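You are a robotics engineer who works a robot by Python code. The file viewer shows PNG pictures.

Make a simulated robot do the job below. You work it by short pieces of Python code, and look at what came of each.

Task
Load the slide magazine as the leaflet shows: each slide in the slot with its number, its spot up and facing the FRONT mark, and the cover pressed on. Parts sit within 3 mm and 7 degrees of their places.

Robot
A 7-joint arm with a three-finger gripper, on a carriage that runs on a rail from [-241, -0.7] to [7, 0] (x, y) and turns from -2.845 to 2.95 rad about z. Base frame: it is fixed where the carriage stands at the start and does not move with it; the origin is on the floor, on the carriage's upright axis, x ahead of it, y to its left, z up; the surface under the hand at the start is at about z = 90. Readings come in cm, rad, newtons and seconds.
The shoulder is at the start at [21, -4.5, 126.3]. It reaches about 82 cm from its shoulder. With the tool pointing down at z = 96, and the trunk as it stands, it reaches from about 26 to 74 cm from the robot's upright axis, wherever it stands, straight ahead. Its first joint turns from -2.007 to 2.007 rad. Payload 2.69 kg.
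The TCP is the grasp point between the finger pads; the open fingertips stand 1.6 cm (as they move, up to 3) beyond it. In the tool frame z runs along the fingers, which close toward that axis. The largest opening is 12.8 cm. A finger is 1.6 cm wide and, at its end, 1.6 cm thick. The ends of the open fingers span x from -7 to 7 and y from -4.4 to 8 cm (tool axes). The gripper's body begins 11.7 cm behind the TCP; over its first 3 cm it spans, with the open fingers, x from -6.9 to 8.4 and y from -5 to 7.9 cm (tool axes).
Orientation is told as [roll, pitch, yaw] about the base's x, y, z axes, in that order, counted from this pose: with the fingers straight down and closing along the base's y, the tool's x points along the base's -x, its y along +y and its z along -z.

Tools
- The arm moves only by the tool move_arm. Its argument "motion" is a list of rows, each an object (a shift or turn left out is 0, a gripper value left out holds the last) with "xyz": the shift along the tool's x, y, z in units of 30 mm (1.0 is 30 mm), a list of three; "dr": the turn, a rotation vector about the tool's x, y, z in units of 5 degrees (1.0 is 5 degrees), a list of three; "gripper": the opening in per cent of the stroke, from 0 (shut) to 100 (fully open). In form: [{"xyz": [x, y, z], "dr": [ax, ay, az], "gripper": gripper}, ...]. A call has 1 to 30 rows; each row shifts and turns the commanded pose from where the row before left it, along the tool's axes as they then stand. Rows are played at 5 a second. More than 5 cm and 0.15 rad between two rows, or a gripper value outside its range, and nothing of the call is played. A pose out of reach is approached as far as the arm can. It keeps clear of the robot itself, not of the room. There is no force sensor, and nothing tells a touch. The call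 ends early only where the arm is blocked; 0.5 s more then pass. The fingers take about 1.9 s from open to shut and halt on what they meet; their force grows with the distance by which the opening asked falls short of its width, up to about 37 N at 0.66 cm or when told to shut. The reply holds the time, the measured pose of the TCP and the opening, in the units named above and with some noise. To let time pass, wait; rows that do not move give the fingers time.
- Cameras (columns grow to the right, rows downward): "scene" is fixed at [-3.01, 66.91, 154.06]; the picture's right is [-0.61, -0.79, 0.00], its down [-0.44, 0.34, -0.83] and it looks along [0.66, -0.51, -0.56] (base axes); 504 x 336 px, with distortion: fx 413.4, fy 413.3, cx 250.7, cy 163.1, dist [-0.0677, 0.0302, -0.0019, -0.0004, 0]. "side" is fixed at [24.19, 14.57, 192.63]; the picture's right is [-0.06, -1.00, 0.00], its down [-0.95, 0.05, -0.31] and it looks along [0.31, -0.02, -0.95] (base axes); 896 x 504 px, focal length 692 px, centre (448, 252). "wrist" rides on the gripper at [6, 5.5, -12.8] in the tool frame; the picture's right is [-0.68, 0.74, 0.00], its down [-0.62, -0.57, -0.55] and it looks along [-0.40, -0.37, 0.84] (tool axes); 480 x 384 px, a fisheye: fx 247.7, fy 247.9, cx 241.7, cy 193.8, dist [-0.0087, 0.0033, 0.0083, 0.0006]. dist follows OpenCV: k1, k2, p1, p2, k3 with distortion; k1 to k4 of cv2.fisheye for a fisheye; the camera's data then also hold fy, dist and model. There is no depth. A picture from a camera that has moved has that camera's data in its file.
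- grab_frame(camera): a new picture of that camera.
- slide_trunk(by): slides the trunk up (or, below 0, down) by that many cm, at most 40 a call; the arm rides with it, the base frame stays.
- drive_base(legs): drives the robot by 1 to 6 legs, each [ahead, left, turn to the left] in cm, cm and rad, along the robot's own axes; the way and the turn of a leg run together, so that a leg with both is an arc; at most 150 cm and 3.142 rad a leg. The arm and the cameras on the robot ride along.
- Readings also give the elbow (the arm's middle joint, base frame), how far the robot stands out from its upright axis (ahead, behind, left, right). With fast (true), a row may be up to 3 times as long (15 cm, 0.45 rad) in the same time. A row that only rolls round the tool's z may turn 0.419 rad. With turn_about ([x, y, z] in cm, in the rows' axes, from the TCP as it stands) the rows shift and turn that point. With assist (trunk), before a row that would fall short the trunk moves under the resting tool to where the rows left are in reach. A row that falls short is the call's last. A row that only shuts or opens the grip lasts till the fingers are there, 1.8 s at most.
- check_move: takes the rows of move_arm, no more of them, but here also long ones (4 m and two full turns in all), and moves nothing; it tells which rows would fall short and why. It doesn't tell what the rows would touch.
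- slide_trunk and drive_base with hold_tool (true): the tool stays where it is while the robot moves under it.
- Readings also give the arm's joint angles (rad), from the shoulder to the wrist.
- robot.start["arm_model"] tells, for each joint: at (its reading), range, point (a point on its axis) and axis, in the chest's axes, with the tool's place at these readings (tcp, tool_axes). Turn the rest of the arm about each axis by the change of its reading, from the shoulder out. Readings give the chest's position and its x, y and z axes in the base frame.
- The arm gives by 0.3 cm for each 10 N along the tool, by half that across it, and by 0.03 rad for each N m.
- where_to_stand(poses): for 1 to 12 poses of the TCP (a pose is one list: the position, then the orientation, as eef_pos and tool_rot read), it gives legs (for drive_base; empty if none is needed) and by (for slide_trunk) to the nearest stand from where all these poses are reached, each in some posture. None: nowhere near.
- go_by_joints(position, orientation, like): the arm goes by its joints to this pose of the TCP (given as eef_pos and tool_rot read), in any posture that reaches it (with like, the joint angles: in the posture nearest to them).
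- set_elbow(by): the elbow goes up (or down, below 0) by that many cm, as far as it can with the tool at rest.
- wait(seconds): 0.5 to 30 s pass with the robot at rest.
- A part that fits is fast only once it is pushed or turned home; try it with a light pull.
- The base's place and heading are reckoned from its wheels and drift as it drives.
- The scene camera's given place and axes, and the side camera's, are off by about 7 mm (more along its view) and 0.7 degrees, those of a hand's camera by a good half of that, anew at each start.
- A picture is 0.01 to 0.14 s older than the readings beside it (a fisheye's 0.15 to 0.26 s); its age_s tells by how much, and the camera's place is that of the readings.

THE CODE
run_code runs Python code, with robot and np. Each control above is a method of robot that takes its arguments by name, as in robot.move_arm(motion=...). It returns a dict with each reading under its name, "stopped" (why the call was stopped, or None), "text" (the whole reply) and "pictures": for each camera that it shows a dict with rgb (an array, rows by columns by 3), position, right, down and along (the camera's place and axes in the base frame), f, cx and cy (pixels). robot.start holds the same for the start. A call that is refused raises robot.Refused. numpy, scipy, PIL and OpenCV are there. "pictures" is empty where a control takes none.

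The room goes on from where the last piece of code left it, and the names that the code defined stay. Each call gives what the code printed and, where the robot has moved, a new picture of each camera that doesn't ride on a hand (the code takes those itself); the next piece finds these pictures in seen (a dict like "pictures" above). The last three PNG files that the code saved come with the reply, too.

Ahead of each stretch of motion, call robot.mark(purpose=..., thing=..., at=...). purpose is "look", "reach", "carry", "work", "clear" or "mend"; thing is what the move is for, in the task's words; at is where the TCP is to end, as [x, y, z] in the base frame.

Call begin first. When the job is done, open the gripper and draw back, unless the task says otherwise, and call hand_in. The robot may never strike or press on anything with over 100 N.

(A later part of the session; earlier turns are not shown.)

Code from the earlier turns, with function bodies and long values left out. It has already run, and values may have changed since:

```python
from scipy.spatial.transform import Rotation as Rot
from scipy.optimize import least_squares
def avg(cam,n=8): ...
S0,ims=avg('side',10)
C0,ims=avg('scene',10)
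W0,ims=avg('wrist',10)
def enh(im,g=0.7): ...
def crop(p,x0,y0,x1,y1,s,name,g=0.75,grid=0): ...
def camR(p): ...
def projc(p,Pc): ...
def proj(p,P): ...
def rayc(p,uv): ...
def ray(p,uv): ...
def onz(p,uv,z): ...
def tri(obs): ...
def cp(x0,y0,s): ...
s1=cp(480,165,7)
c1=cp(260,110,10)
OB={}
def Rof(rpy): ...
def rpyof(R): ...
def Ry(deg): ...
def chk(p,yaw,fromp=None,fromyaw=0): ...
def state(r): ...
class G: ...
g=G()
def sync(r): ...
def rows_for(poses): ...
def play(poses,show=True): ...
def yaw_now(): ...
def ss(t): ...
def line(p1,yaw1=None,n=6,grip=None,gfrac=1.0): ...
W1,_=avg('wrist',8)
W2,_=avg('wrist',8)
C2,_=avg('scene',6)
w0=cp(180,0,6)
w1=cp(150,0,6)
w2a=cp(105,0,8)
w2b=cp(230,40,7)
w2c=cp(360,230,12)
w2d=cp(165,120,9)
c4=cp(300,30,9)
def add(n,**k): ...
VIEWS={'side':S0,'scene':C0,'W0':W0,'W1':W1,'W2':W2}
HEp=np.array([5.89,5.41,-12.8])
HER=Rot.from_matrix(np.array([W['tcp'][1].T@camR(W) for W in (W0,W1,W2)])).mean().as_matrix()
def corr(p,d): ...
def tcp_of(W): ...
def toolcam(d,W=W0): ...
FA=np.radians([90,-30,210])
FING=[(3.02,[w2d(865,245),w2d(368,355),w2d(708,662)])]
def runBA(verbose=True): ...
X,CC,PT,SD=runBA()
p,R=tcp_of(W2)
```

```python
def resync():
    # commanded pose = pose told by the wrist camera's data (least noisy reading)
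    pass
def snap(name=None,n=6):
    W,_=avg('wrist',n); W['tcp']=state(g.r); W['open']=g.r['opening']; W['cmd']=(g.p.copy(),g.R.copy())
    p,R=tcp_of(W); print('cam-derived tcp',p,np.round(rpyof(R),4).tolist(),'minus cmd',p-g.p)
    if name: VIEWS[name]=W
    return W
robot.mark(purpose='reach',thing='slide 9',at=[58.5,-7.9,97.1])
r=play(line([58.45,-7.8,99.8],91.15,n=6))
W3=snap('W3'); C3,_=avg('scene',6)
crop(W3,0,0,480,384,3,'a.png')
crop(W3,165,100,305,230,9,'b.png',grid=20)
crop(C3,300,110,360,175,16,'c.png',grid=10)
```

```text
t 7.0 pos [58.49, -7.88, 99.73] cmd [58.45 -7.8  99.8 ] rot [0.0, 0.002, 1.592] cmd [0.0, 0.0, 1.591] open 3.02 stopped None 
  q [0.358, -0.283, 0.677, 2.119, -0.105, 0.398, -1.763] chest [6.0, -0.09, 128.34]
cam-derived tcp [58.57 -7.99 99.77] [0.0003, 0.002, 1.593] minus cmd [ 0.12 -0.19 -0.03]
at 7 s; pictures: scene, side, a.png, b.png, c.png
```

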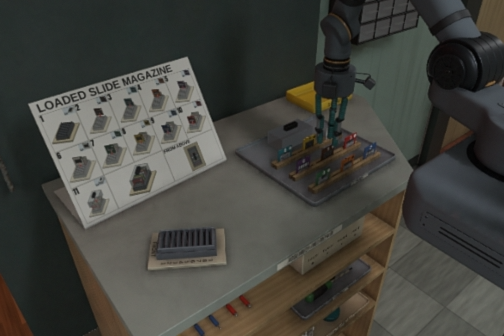

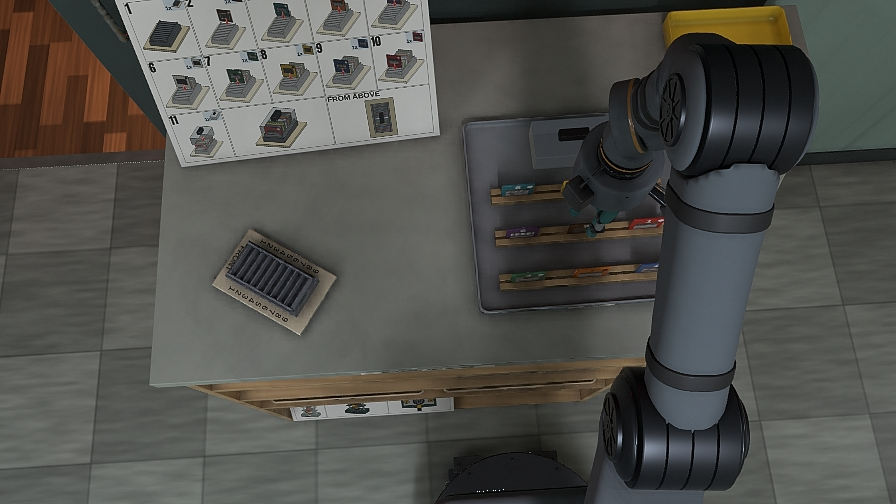

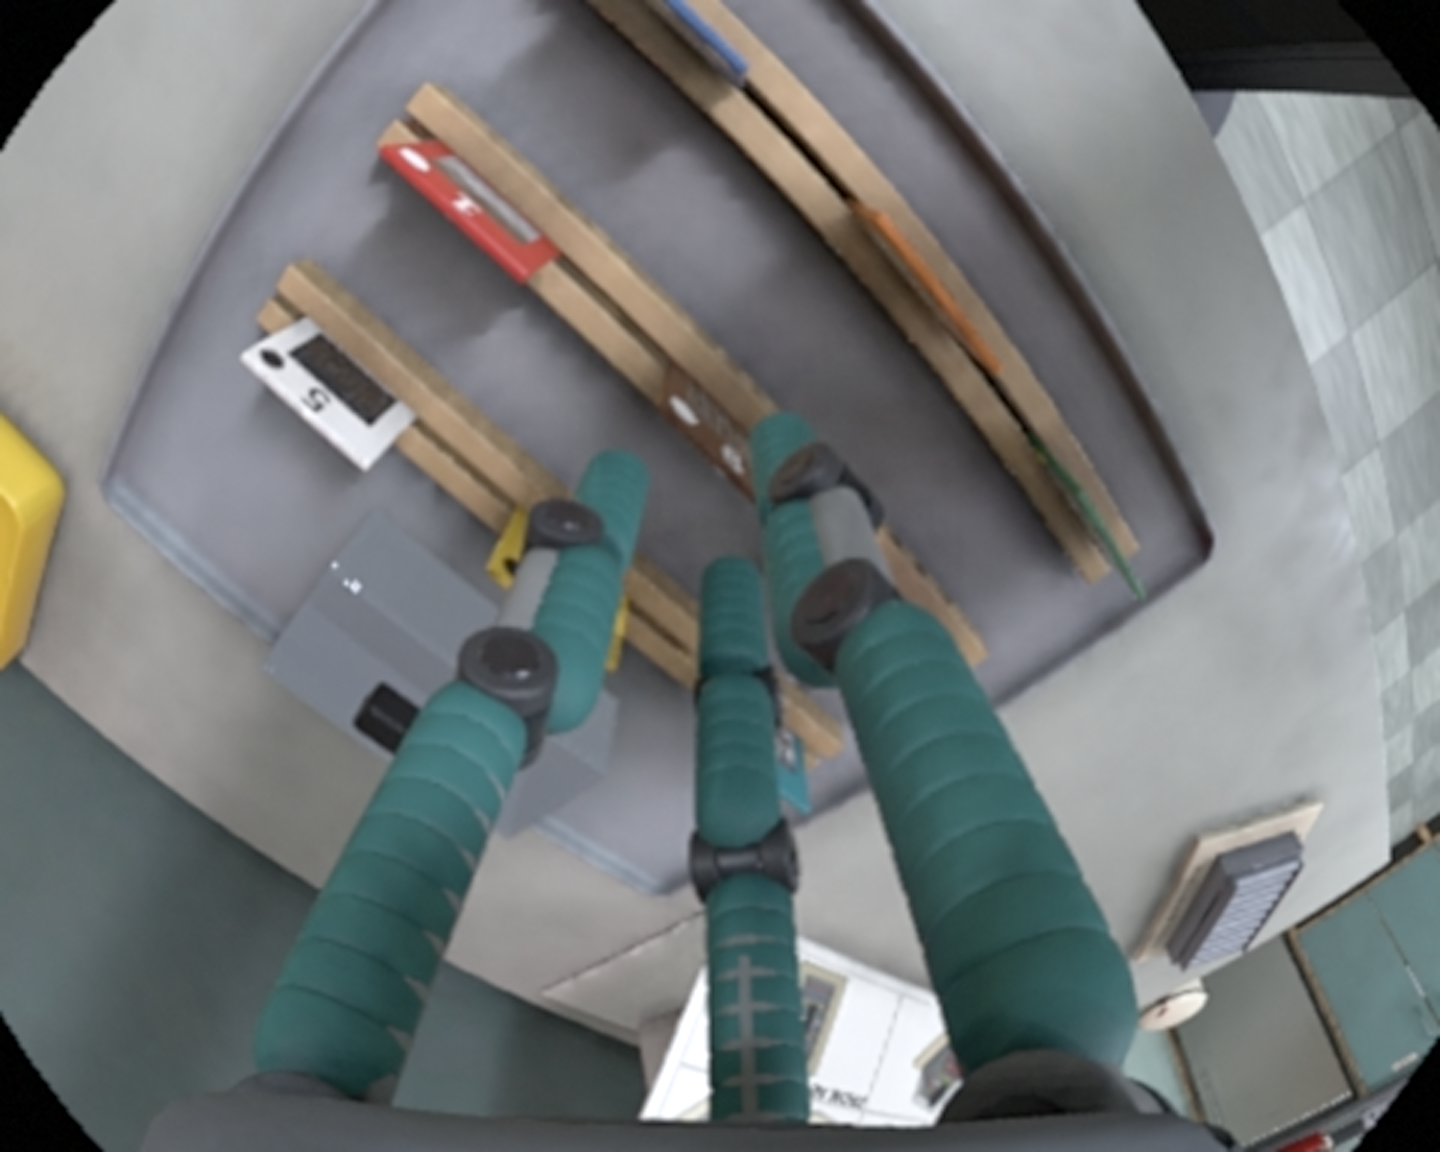

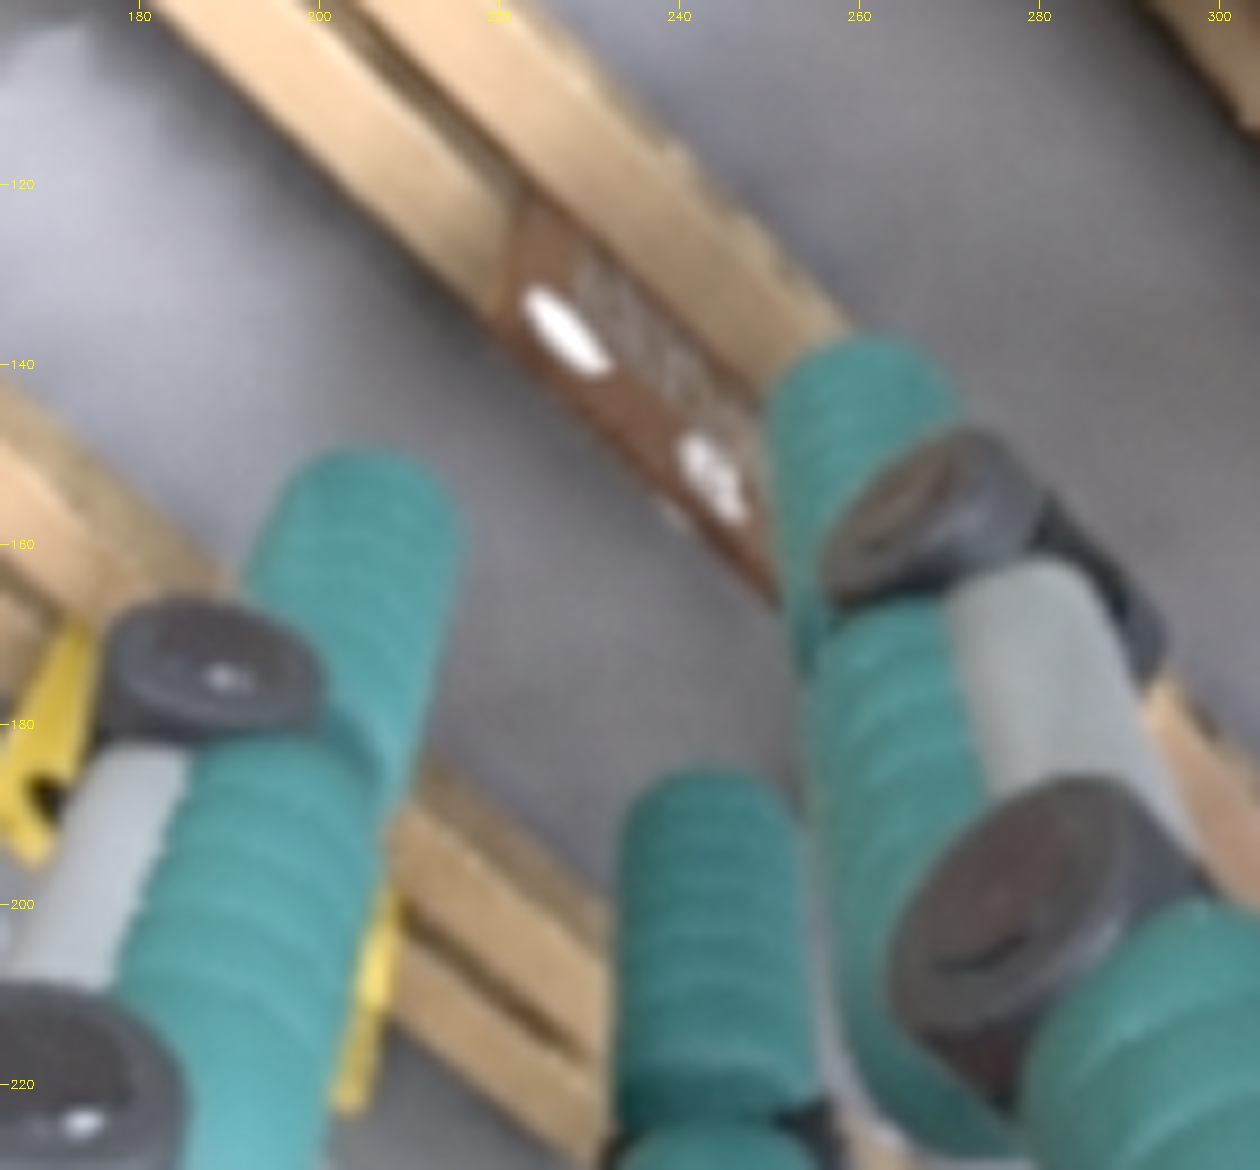

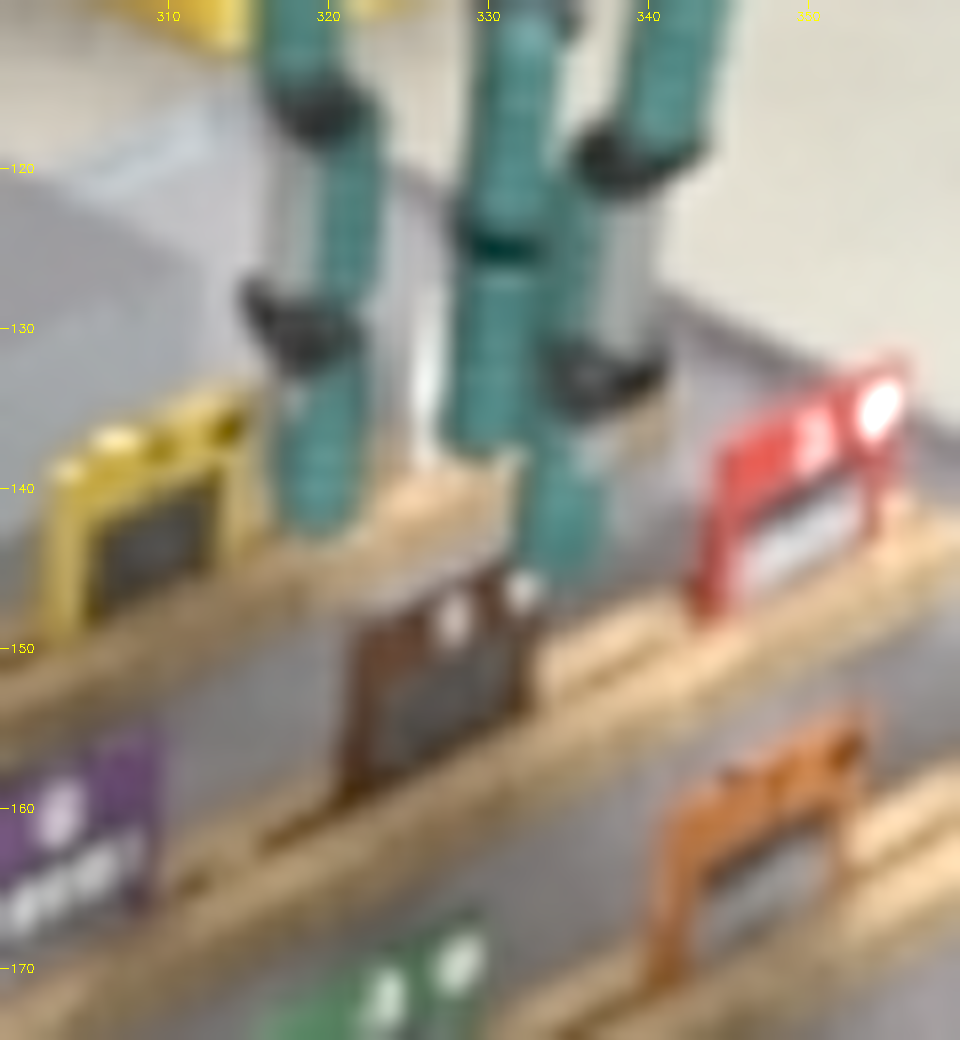

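```python
crop(W3,70,15,200,165,8,'a.png',grid=20)
crop(W3,260,50,400,285,5,'b.png',grid=20)
crop(W3,370,255,450,335,12,'c.png',grid=10)
```

```text
at 7 s; pictures: a.png, b.png, c.png
```

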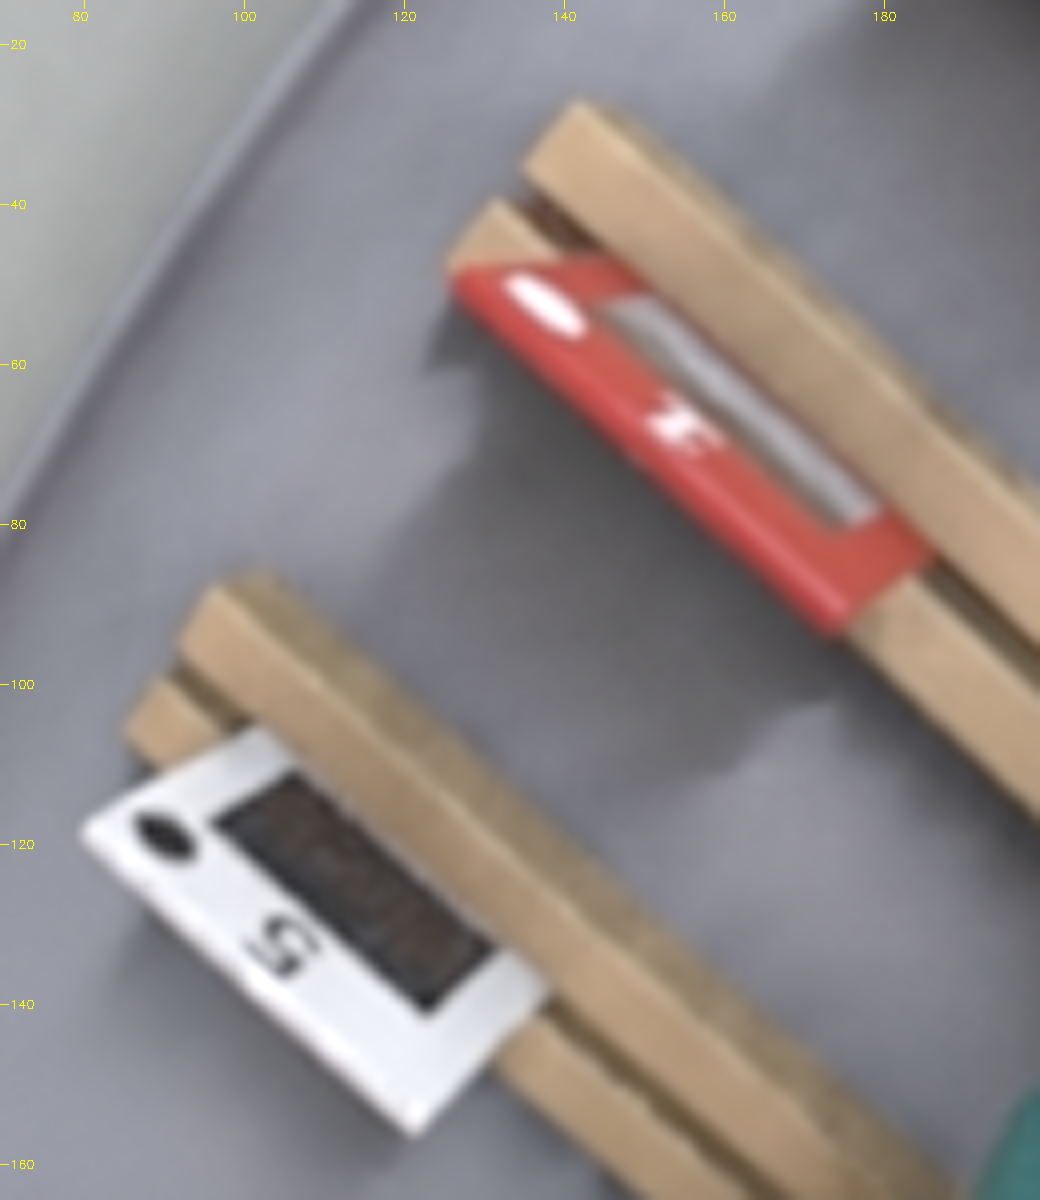

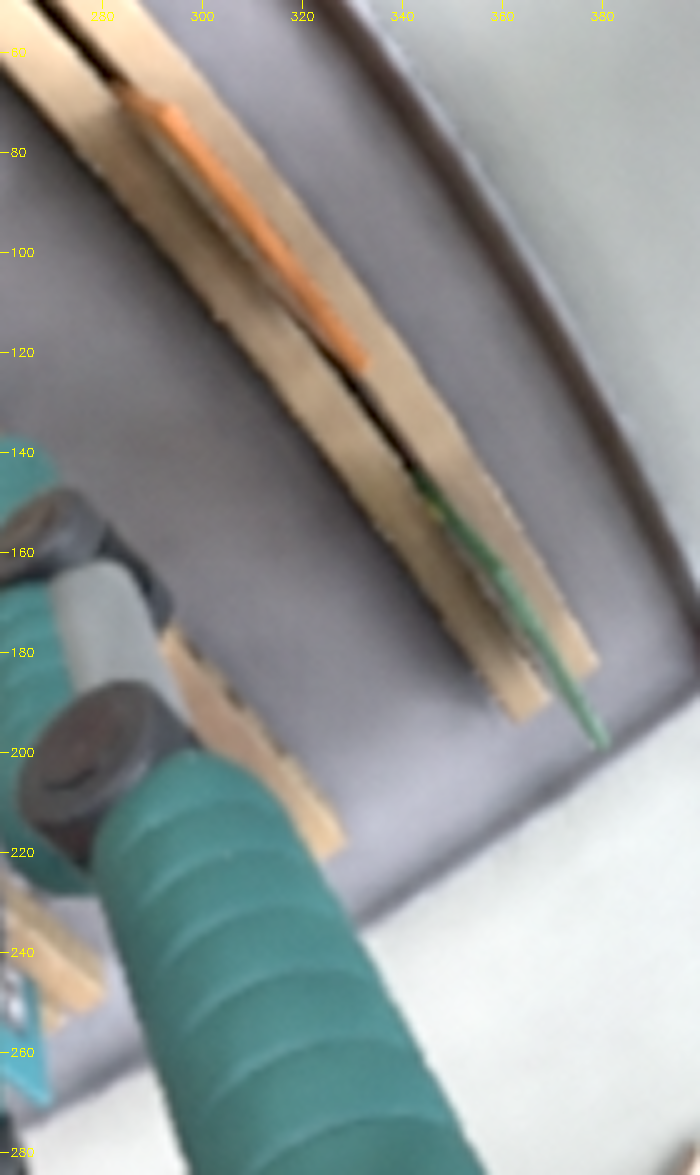

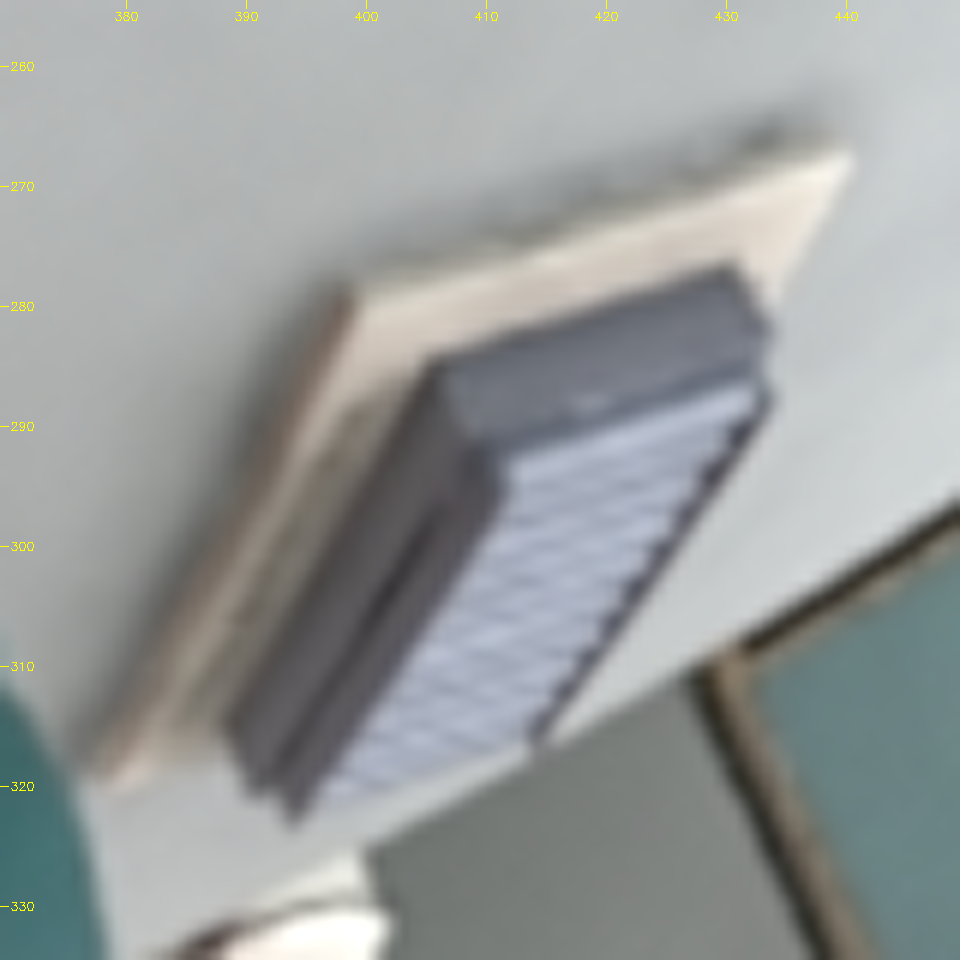

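```python
w3a=cp(70,15,8); w3b=cp(260,50,5); w3c=cp(370,255,12); w3d=cp(165,100,9); c5=cp(300,110,16)
add('r2RN',W3=w3a(580,98)); add('r2RF',W3=w3a(442,262)); add('r3RN',W3=w3a(215,583)); add('r3RF',W3=w3a(120,733))
add('s1R',W3=w3a(455,277)); add('s1L',W3=w3a(842,630)); add('s5R',W3=w3a(82,828)); add('s5L',W3=w3a(420,1134))
add('s7R',W3=w3b(170,106)); add('s7L',W3=w3b(362,370)); add('s4L',W3=w3b(603,750)); add('r1LN',W3=w3b(602,662)); add('r1LF',W3=w3b(518,727)); add('r2LN',W3=w3b(348,845)); add('r3LN',W3=w3b(105,998)); add('s8L',W3=w3b(48,1105))
add('s9R',W3=w3d(500,318)); add('s3L',W3=w3d(350,1113))
add('bC',W3=w3c(858,153)); add('bB',W3=w3c(358,295)); add('bA',W3=w3c(112,787))
add('spot1',W3=w3a(547,306),W2=w2a(508,376),side=s1(1267,387),scene=c1(951,256))
add('spot5',W3=w3a(167,838),W2=w2a(162,788),side=s1(1214,91),scene=c1(764,163))
add('spot9',W3=w3d(567,331),W2=w2a(1055,904),side=s1(830,421),scene=c1(731,364))
FSC=[('W2',3.02,[c4(325,826),c4(283,768),c4(188,812)]),('W3',3.02,[c5(560,555),c5(487,432),c5(315,515)])]
def runBA(verbose=True):
    names=[k for k in OB if len(OB[k])>=2]; wv=[v for v in VIEWS if v[0]=='W']
    P0=np.array([tri([(VIEWS[c],uv) for c,uv in OB[k].items()])[0] for k in names])
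    nb=18+6*len(wv)+1
    def cams(x):
        C={'side':corr(S0,x[0:6]),'scene':corr(C0,x[6:12])}
        for i,v in enumerate(wv): C[v]=corr(corr(VIEWS[v],x[18+6*i:24+6*i]),x[12:18])
        return C
    idx={v:[i for i,k in enumerate(names) if v in OB[k]] for v in VIEWS}
    uvs={v:np.array([OB[names[i]][v] for i in idx[v]]) for v in VIEWS}
    iS=[i for i,k in enumerate(names) if k[0]=='s' and k[1].isdigit()]; iR=[i for i,k in enumerate(names) if k[0]=='r']; iB=[i for i,k in enumerate(names) if k in('bA','bB','bC','bD')]
    def res(x,split=False):
        C=cams(x); P=x[nb:].reshape(-1,3); out=[]; d={}
        for v in VIEWS:
            if idx[v]: e=proj(C[v],P[idx[v]])-uvs[v]; d[v]=e; out.append(e.ravel()/0.45)
        out+= [x[0:3]/[.5,.5,.9],x[3:6]/0.009,x[6:9]/[.5,.5,.9],x[9:12]/0.009,x[12:15]/.3,x[15:18]/0.006]
        for i,v in enumerate(wv): out+=[x[18+6*i:21+6*i]/(0.2 if v=='W0' else 0.04),x[21+6*i:24+6*i]/(0.003 if v=='W0' else 0.001)]
        for I in (iS,iR,iB): out.append((P[I,2]-P[I,2].mean())/0.04)
        tc=toolcam(x[12:18]); 
        for op,uv in FING:
            rr=op/2+0.8; F=np.stack([rr*np.cos(FA),rr*np.sin(FA),np.full(3,x[nb-1])],1); e=proj(tc,F)-np.array(uv); d['f']=e; out.append(e.ravel()/0.8)
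        for v,op,uv in FSC:
            p,R=tcp_of(VIEWS[v]); rr=op/2+0.8; F=np.stack([rr*np.cos(FA),rr*np.sin(FA),np.full(3,x[nb-1])],1)@R.T+p
            e=proj(C['scene'],F)-np.array(uv); d['fs'+v]=e; out.append(e.ravel()/0.7)
        return d if split else np.concatenate(out)
    x0=np.concatenate([np.zeros(nb-1),[2.9],P0.ravel()])
    s=least_squares(res,x0,loss='soft_l1',x_scale='jac'); x=s.x
    cov=np.linalg.inv(s.jac.T@s.jac); sd=np.sqrt(np.diag(cov))
    d=res(x,True)
    if verbose:
        np.set_printoptions(precision=3)
        print('side',x[:6],'\nscene',x[6:12],'\nhand',x[12:18],sd[12:18],'tipz',x[nb-1],sd[nb-1]); print({v:round(float(np.sqrt((e**2).mean())),2) for v,e in d.items()},d['f'].ravel())
        np.set_printoptions(precision=2)
    return x,cams(x),dict(zip(names,x[nb:].reshape(-1,3))),dict(zip(names,sd[nb:].reshape(-1,3)))
X,CC,PT,SD=runBA()
for k in PT: print(k,PT[k],SD[k])
for n in range(1,10): print(n,(PT[f's{n}L']+PT[f's{n}R'])/2,np.linalg.norm(PT[f's{n}L']-PT[f's{n}R']))
```

```text
side [ 0.098  0.142  0.346 -0.004 -0.003  0.006] 
scene [ 0.45   0.21  -0.861  0.001  0.003  0.01 ] 
hand [ 0.343 -0.094 -0.147  0.    -0.001  0.007] [0.067 0.178 0.257 0.002 0.003 0.004] tipz 2.957949143307373 0.3178186024498854
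{'side': 0.36, 'scene': 0.31, 'W0': 0.33, 'W1': 0.46, 'W2': 0.34, 'W3': 0.31, 'f': 0.18, 'fsW2': 0.53, 'fsW3': 0.42} [ 0.002  0.137 -0.278 -0.146  0.187  0.194]
s8L [64.93  4.17 95.38] [0.1  0.1  0.32]
s8R [65.   -0.82 95.39] [0.1  0.1  0.32]
s3L [65.16 -5.27 95.39] [0.09 0.08 0.32]
s3R [ 65.24 -10.23  95.41] [0.07 0.07 0.32]
s5L [ 65.29 -14.69  95.41] [0.07 0.06 0.32]
s5R [ 65.34 -19.72  95.42] [0.08 0.07 0.32]
s6L [58.01  4.13 95.42] [0.09 0.1  0.32]
s6R [58.04 -0.95 95.4 ] [0.1  0.09 0.32]
s9L [58.08 -5.31 95.41] [0.09 0.08 0.32]
s9R [ 58.13 -10.32  95.41] [0.06 0.06 0.32]
s1L [ 58.3  -14.84  95.42] [0.06 0.06 0.32]
s1R [ 58.36 -19.8   95.42] [0.07 0.07 0.32]
s4L [50.99  3.91 95.41] [0.09 0.1  0.32]
s4R [51.05 -1.05 95.4 ] [0.09 0.09 0.32]
s7L [51.18 -5.57 95.41] [0.06 0.07 0.32]
s7R [ 51.18 -10.48  95.41] [0.06 0.07 0.32]
s2L [ 51.31 -14.98  95.41] [0.07 0.08 0.32]
s2R [ 51.4  -19.93  95.4 ] [0.08 0.1  0.32]
bA [62.04 43.51 90.77] [0.26 0.25 0.34]
bB [53.51 30.07 90.73] [0.2  0.19 0.34]
bC [44.8  35.68 90.75] [0.22 0.22 0.34]
bD [53.41 49.   90.74] [0.28 0.27 0.34]
mA [58.98 42.81 93.53] [0.26 0.24 0.37]
mD [54.22 45.79 93.65] [0.27 0.25 0.37]
mC [48.11 36.22 93.52] [0.23 0.21 0.36]
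mB [52.67 33.27 93.51] [0.22 0.2  0.36]
cNL [69.56 -1.4  94.56] [0.16 0.12 0.4 ]
cNR [ 69.83 -13.77  94.26] [0.15 0.13 0.41]
cFL [75.96 -1.45 94.35] [0.19 0.14 0.42]
cFR [ 76.22 -13.7   94.25] [0.19 0.15 0.42]
r3LF [66.04  5.78 91.67] [0.11 0.1  0.33]
r3LN [63.81  5.72 91.68] [0.11 0.1  0.33]
r3RF [ 66.61 -21.19  91.68] [0.08 0.08 0.33]
r3RN [ 64.2  -21.2   91.67] [0.08 0.08 0.33]
r2LF [59.05  5.61 91.67] [0.11 0.1  0.33]
r2LN [56.79  5.61 91.68] [0.1  0.09 0.33]
r2RF [ 59.54 -21.33  91.67] [0.07 0.07 0.33]
r2RN [ 57.21 -21.34  91.68] [0.07 0.07 0.33]
r1LF [52.03  5.56 91.68] [0.1  0.1  0.33]
r1LN [49.75  5.5  91.69] [0.11 0.1  0.33]
r1RF [ 52.56 -21.47  91.67] [0.09 0.09 0.33]
r1RN [ 50.21 -21.46  91.68] [0.09 0.1  0.33]
leafBR [76.45 13.17 90.44] [0.2  0.15 0.42]
spot1 [ 58.24 -19.18  94.53] [0.08 0.08 0.37]
spot5 [ 65.19 -19.04  94.67] [0.13 0.09 0.38]
spot9 [58.02 -9.69 94.69] [0.06 0.06 0.34]
1 [ 58.33 -17.32  95.42] 4.9641927001132276
2 [ 51.35 -17.46  95.41] 4.948417470709442
3 [65.2  -7.75 95.4 ] 4.961656026414802
4 [51.02  1.43 95.4 ] 4.9665854444186985
5 [ 65.32 -17.21  95.41] 5.034692877919382
6 [58.02  1.59 95.41] 5.072338440239979
7 [51.18 -8.03 95.41] 4.909815640541058
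8 [64.97  1.68 95.39] 4.996445483538522
9 [58.11 -7.82 95.41] 5.010043119258787
at 7 s; pictures: none, as the robot has not moved
```

```python
g.p=g.p+np.array([0.10,-0.17,-0.06])
SL={n:(PT[f's{n}L']+PT[f's{n}R'])/2 for n in range(1,10)}
tgt=np.array([58.11+0.38,-7.81,96.8])
robot.mark(purpose='reach',thing='slide 9',at=list(tgt))
P=line(tgt,91.15,n=4); P.append((tgt,P[-1][1],None)); P.append((tgt,P[-1][1],0))
r=play(P)
W4=snap(); C4,_=avg('scene',6)
crop(W4,165,100,305,230,9,'b.png',grid=20)
crop(C4,300,110,360,175,16,'c.png',grid=10)
```

```text
t 9.3 pos [58.5, -7.71, 96.74] cmd [58.49 -7.81 96.8 ] rot [0.002, 0.0, 1.591] cmd [0.0, 0.0, 1.591] open 0.92 stopped None 
  q [0.354, -0.284, 0.775, 2.108, -0.082, 0.3, -1.731] chest [5.99, -0.1, 128.34]
cam-derived tcp [58.45 -7.86 96.74] [0.0036, 0.0021, 1.5923] minus cmd [-0.04 -0.05 -0.06]
at 9 s; pictures: scene, side, b.png, c.png
```

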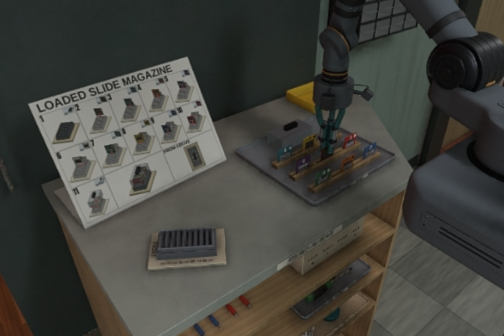

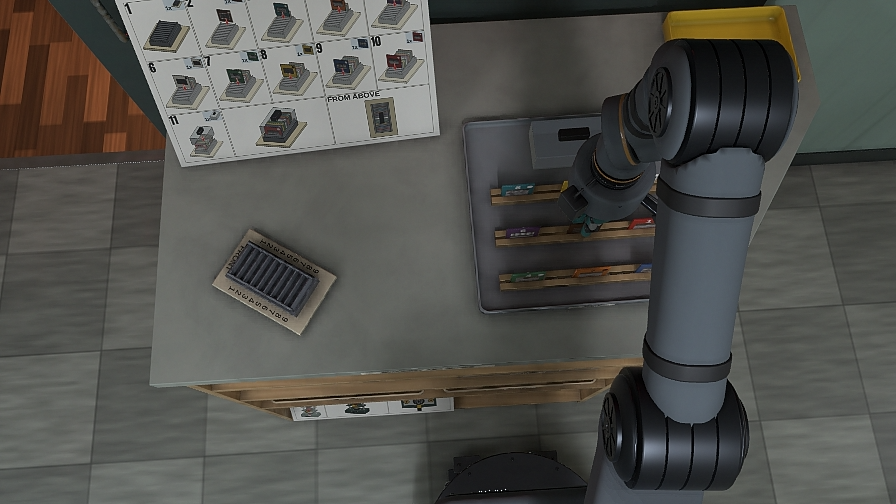

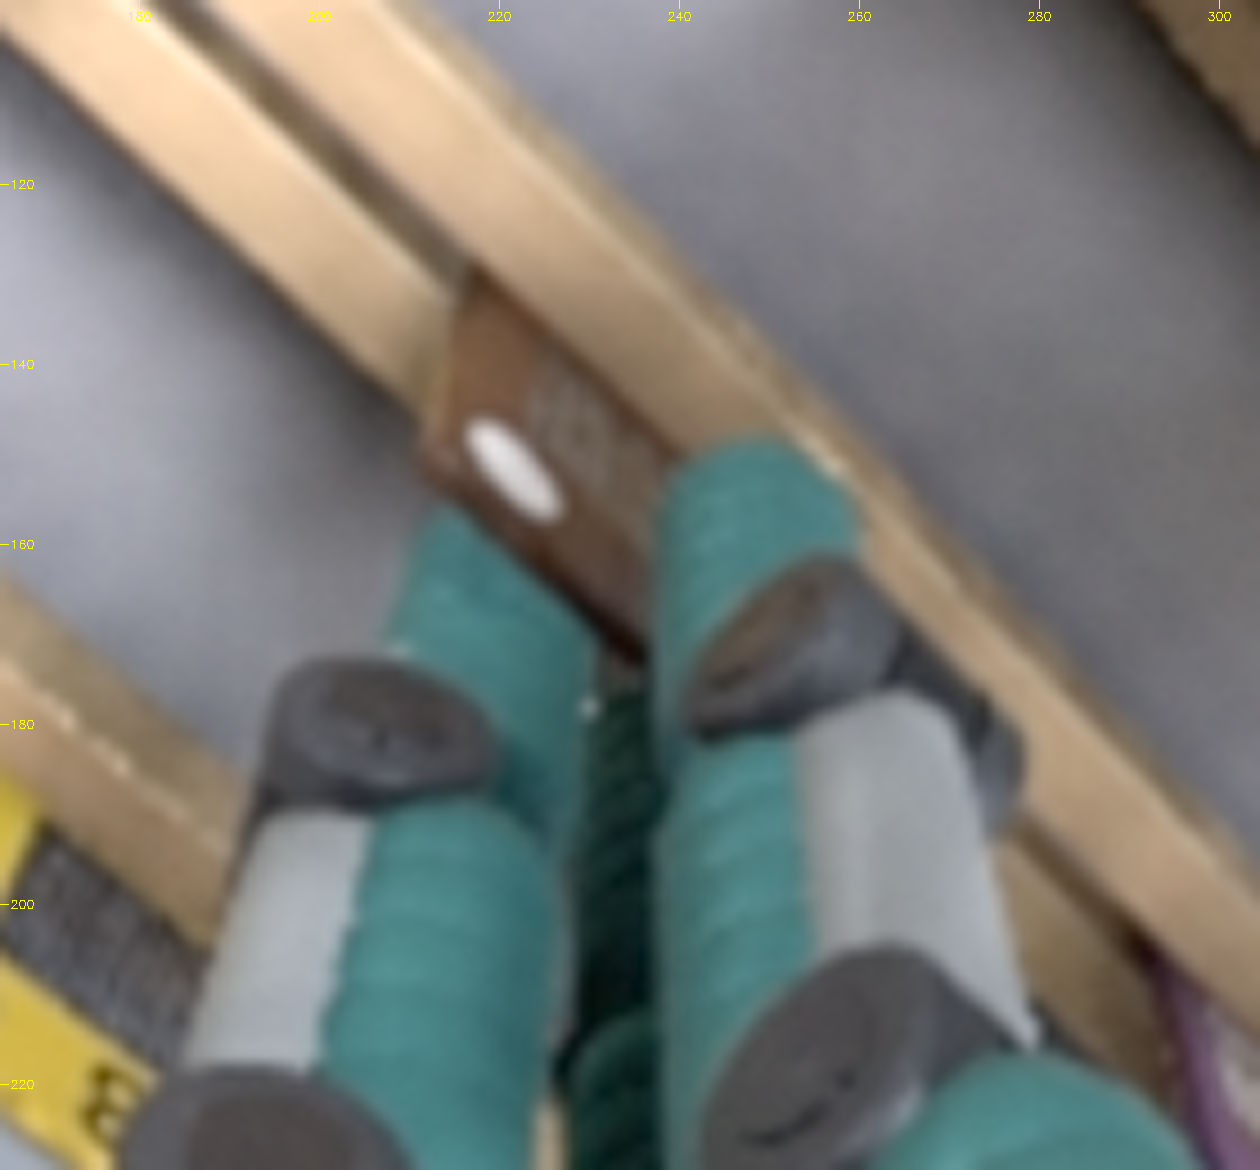

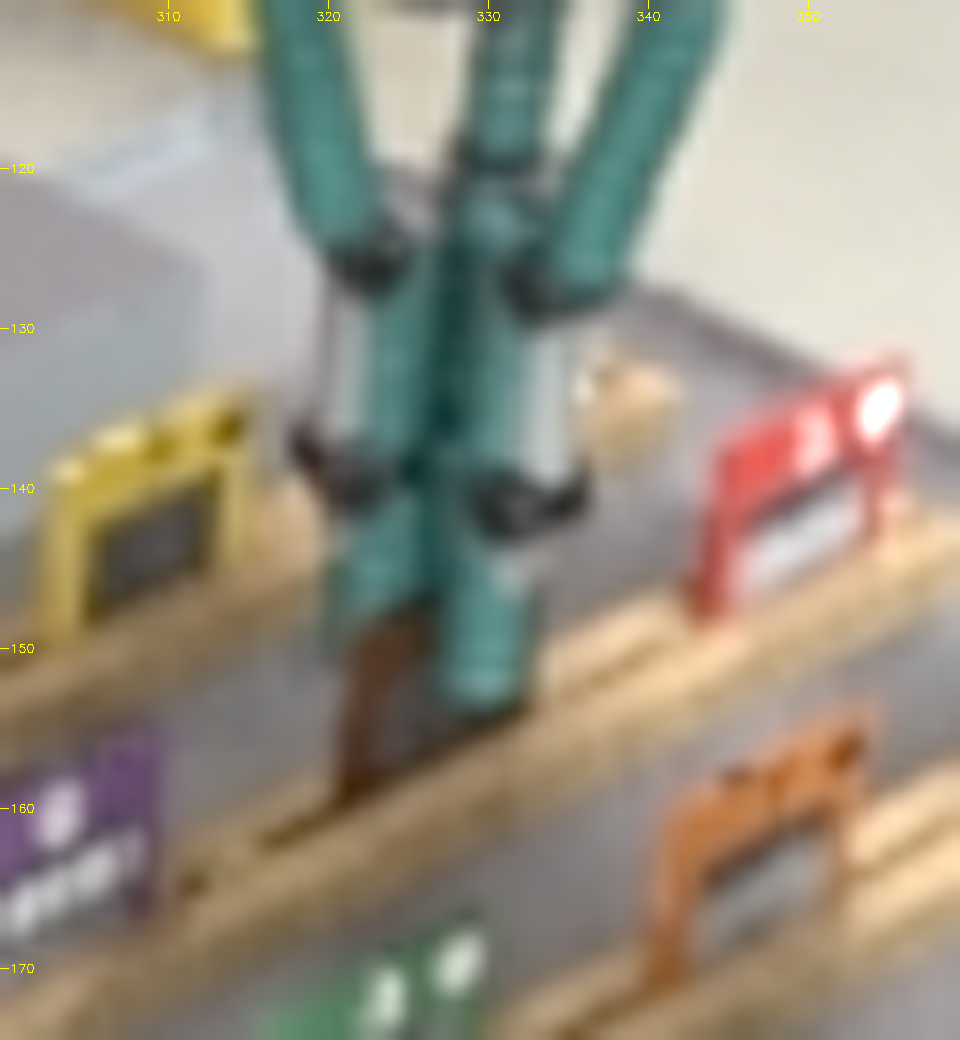

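```python
def trap(t,a=0.3):
    t=float(np.clip(t,0,1)); v=1/(1-a)
    if t<a: return v*(t/2-a/(2*np.pi)*np.sin(np.pi*t/a))
    if t>1-a: return 1-trap(1-t,a)
    return v*(a/2+t-a)
def hop(p1,yaw1,ztop,nup=7,i0=4,ndown=6,tail=2,grip=None,g0=3,g1=12,nmin=8):
    p0=g.p.copy(); p1=np.array(p1,float); y0=yaw_now(); a=0.28
    D=np.linalg.norm(p1[:2]-p0[:2]); A=abs(np.radians(yaw1-y0))
    m=int(np.ceil(max(D/4.4,A/0.147)/(1-a))); m=max(m,nmin); N=i0+m+tail; out=[]
    for i in range(1,N+1):
        s=trap((i-i0)/m,a); q=p0+(p1-p0)*s
        q[2]=p0[2]+(ztop-p0[2])*ss(i/nup)+(p1[2]-ztop)*ss((i-(N-ndown))/ndown)
        gr=None if grip is None else g.grip+(grip-g.grip)*np.clip((i-g0)/(g1-g0),0,1)
        out.append((q,Ry(y0+(yaw1-y0)*s),gr))
    return out
MC=np.array([53.5,39.5]); MA=57.6
def uvec(a): return np.array([np.cos(np.radians(a)),np.sin(np.radians(a))])
xy=MC+uvec(MA)*(-4.8-0.31)
P=hop([*xy,103.5],MA-90,105.5,nup=8,i0=4,ndown=6,tail=1)
print(len(P)); 
for q,Q,_ in P[:10]: print(q,np.degrees(rpyof(Q)[2]).round(1))
print(robot.check_move(motion=rows_for(P))['text'])
```

```text
26
[58.49 -7.81 97.17] 91.2
[58.49 -7.81 98.16] 91.2
[58.49 -7.81 99.55] 91.2
[ 58.49  -7.81 101.15] 91.2
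[ 58.48  -7.74 102.75] 91.0
[ 58.4   -7.3  104.14] 89.7
[ 58.2   -6.2  105.13] 86.5
[ 57.87  -4.37 105.5 ] 81.3
[ 57.43  -1.91 105.5 ] 74.2
[ 56.93   0.89 105.5 ] 66.1
every row is in reach
at 9 s; pictures: scene, side
```

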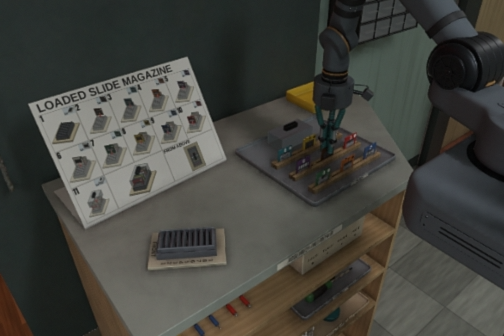

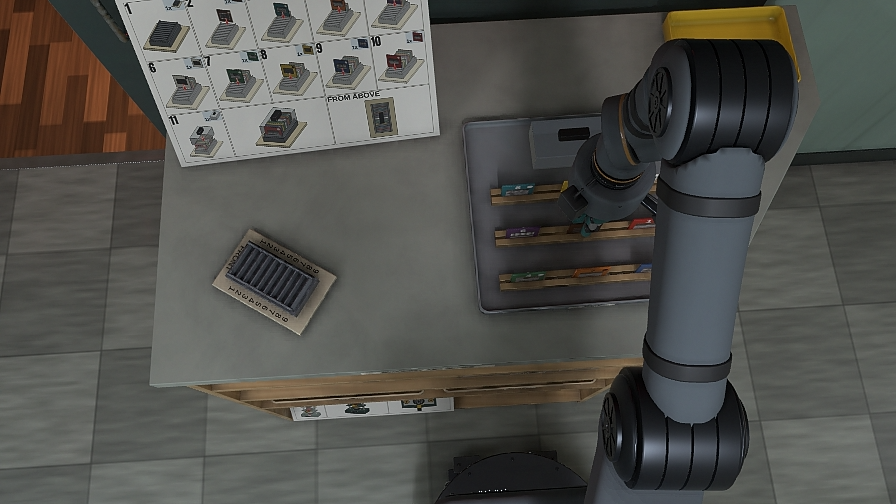

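```python
robot.mark(purpose='carry',thing='slide 9',at=[float(xy[0]),float(xy[1]),97.3])
r=play(P)
W5=snap('W5',8); C5,_=avg('scene',6)
crop(W5,0,0,480,384,3,'a.png')
crop(W5,190,0,400,200,6,'b.png',grid=20)
crop(C5,135,175,240,280,11,'c.png',grid=10)
```

```text
t 14.8 pos [50.79, 35.44, 103.43] cmd [ 50.76  35.19 103.5 ] rot [0.004, -0.003, -0.563] cmd [0.0, 0.0, -0.565] open 0.92 stopped None 
  q [-0.695, -0.065, 0.67, 1.871, -0.182, 0.693, 1.143] chest [6.0, -0.09, 128.34]
cam-derived tcp [ 50.8   35.37 103.32] [0.0058, -0.0009, -0.5615] minus cmd [ 0.04  0.19 -0.18]
at 15 s; pictures: scene, side, a.png, b.png, c.png
```

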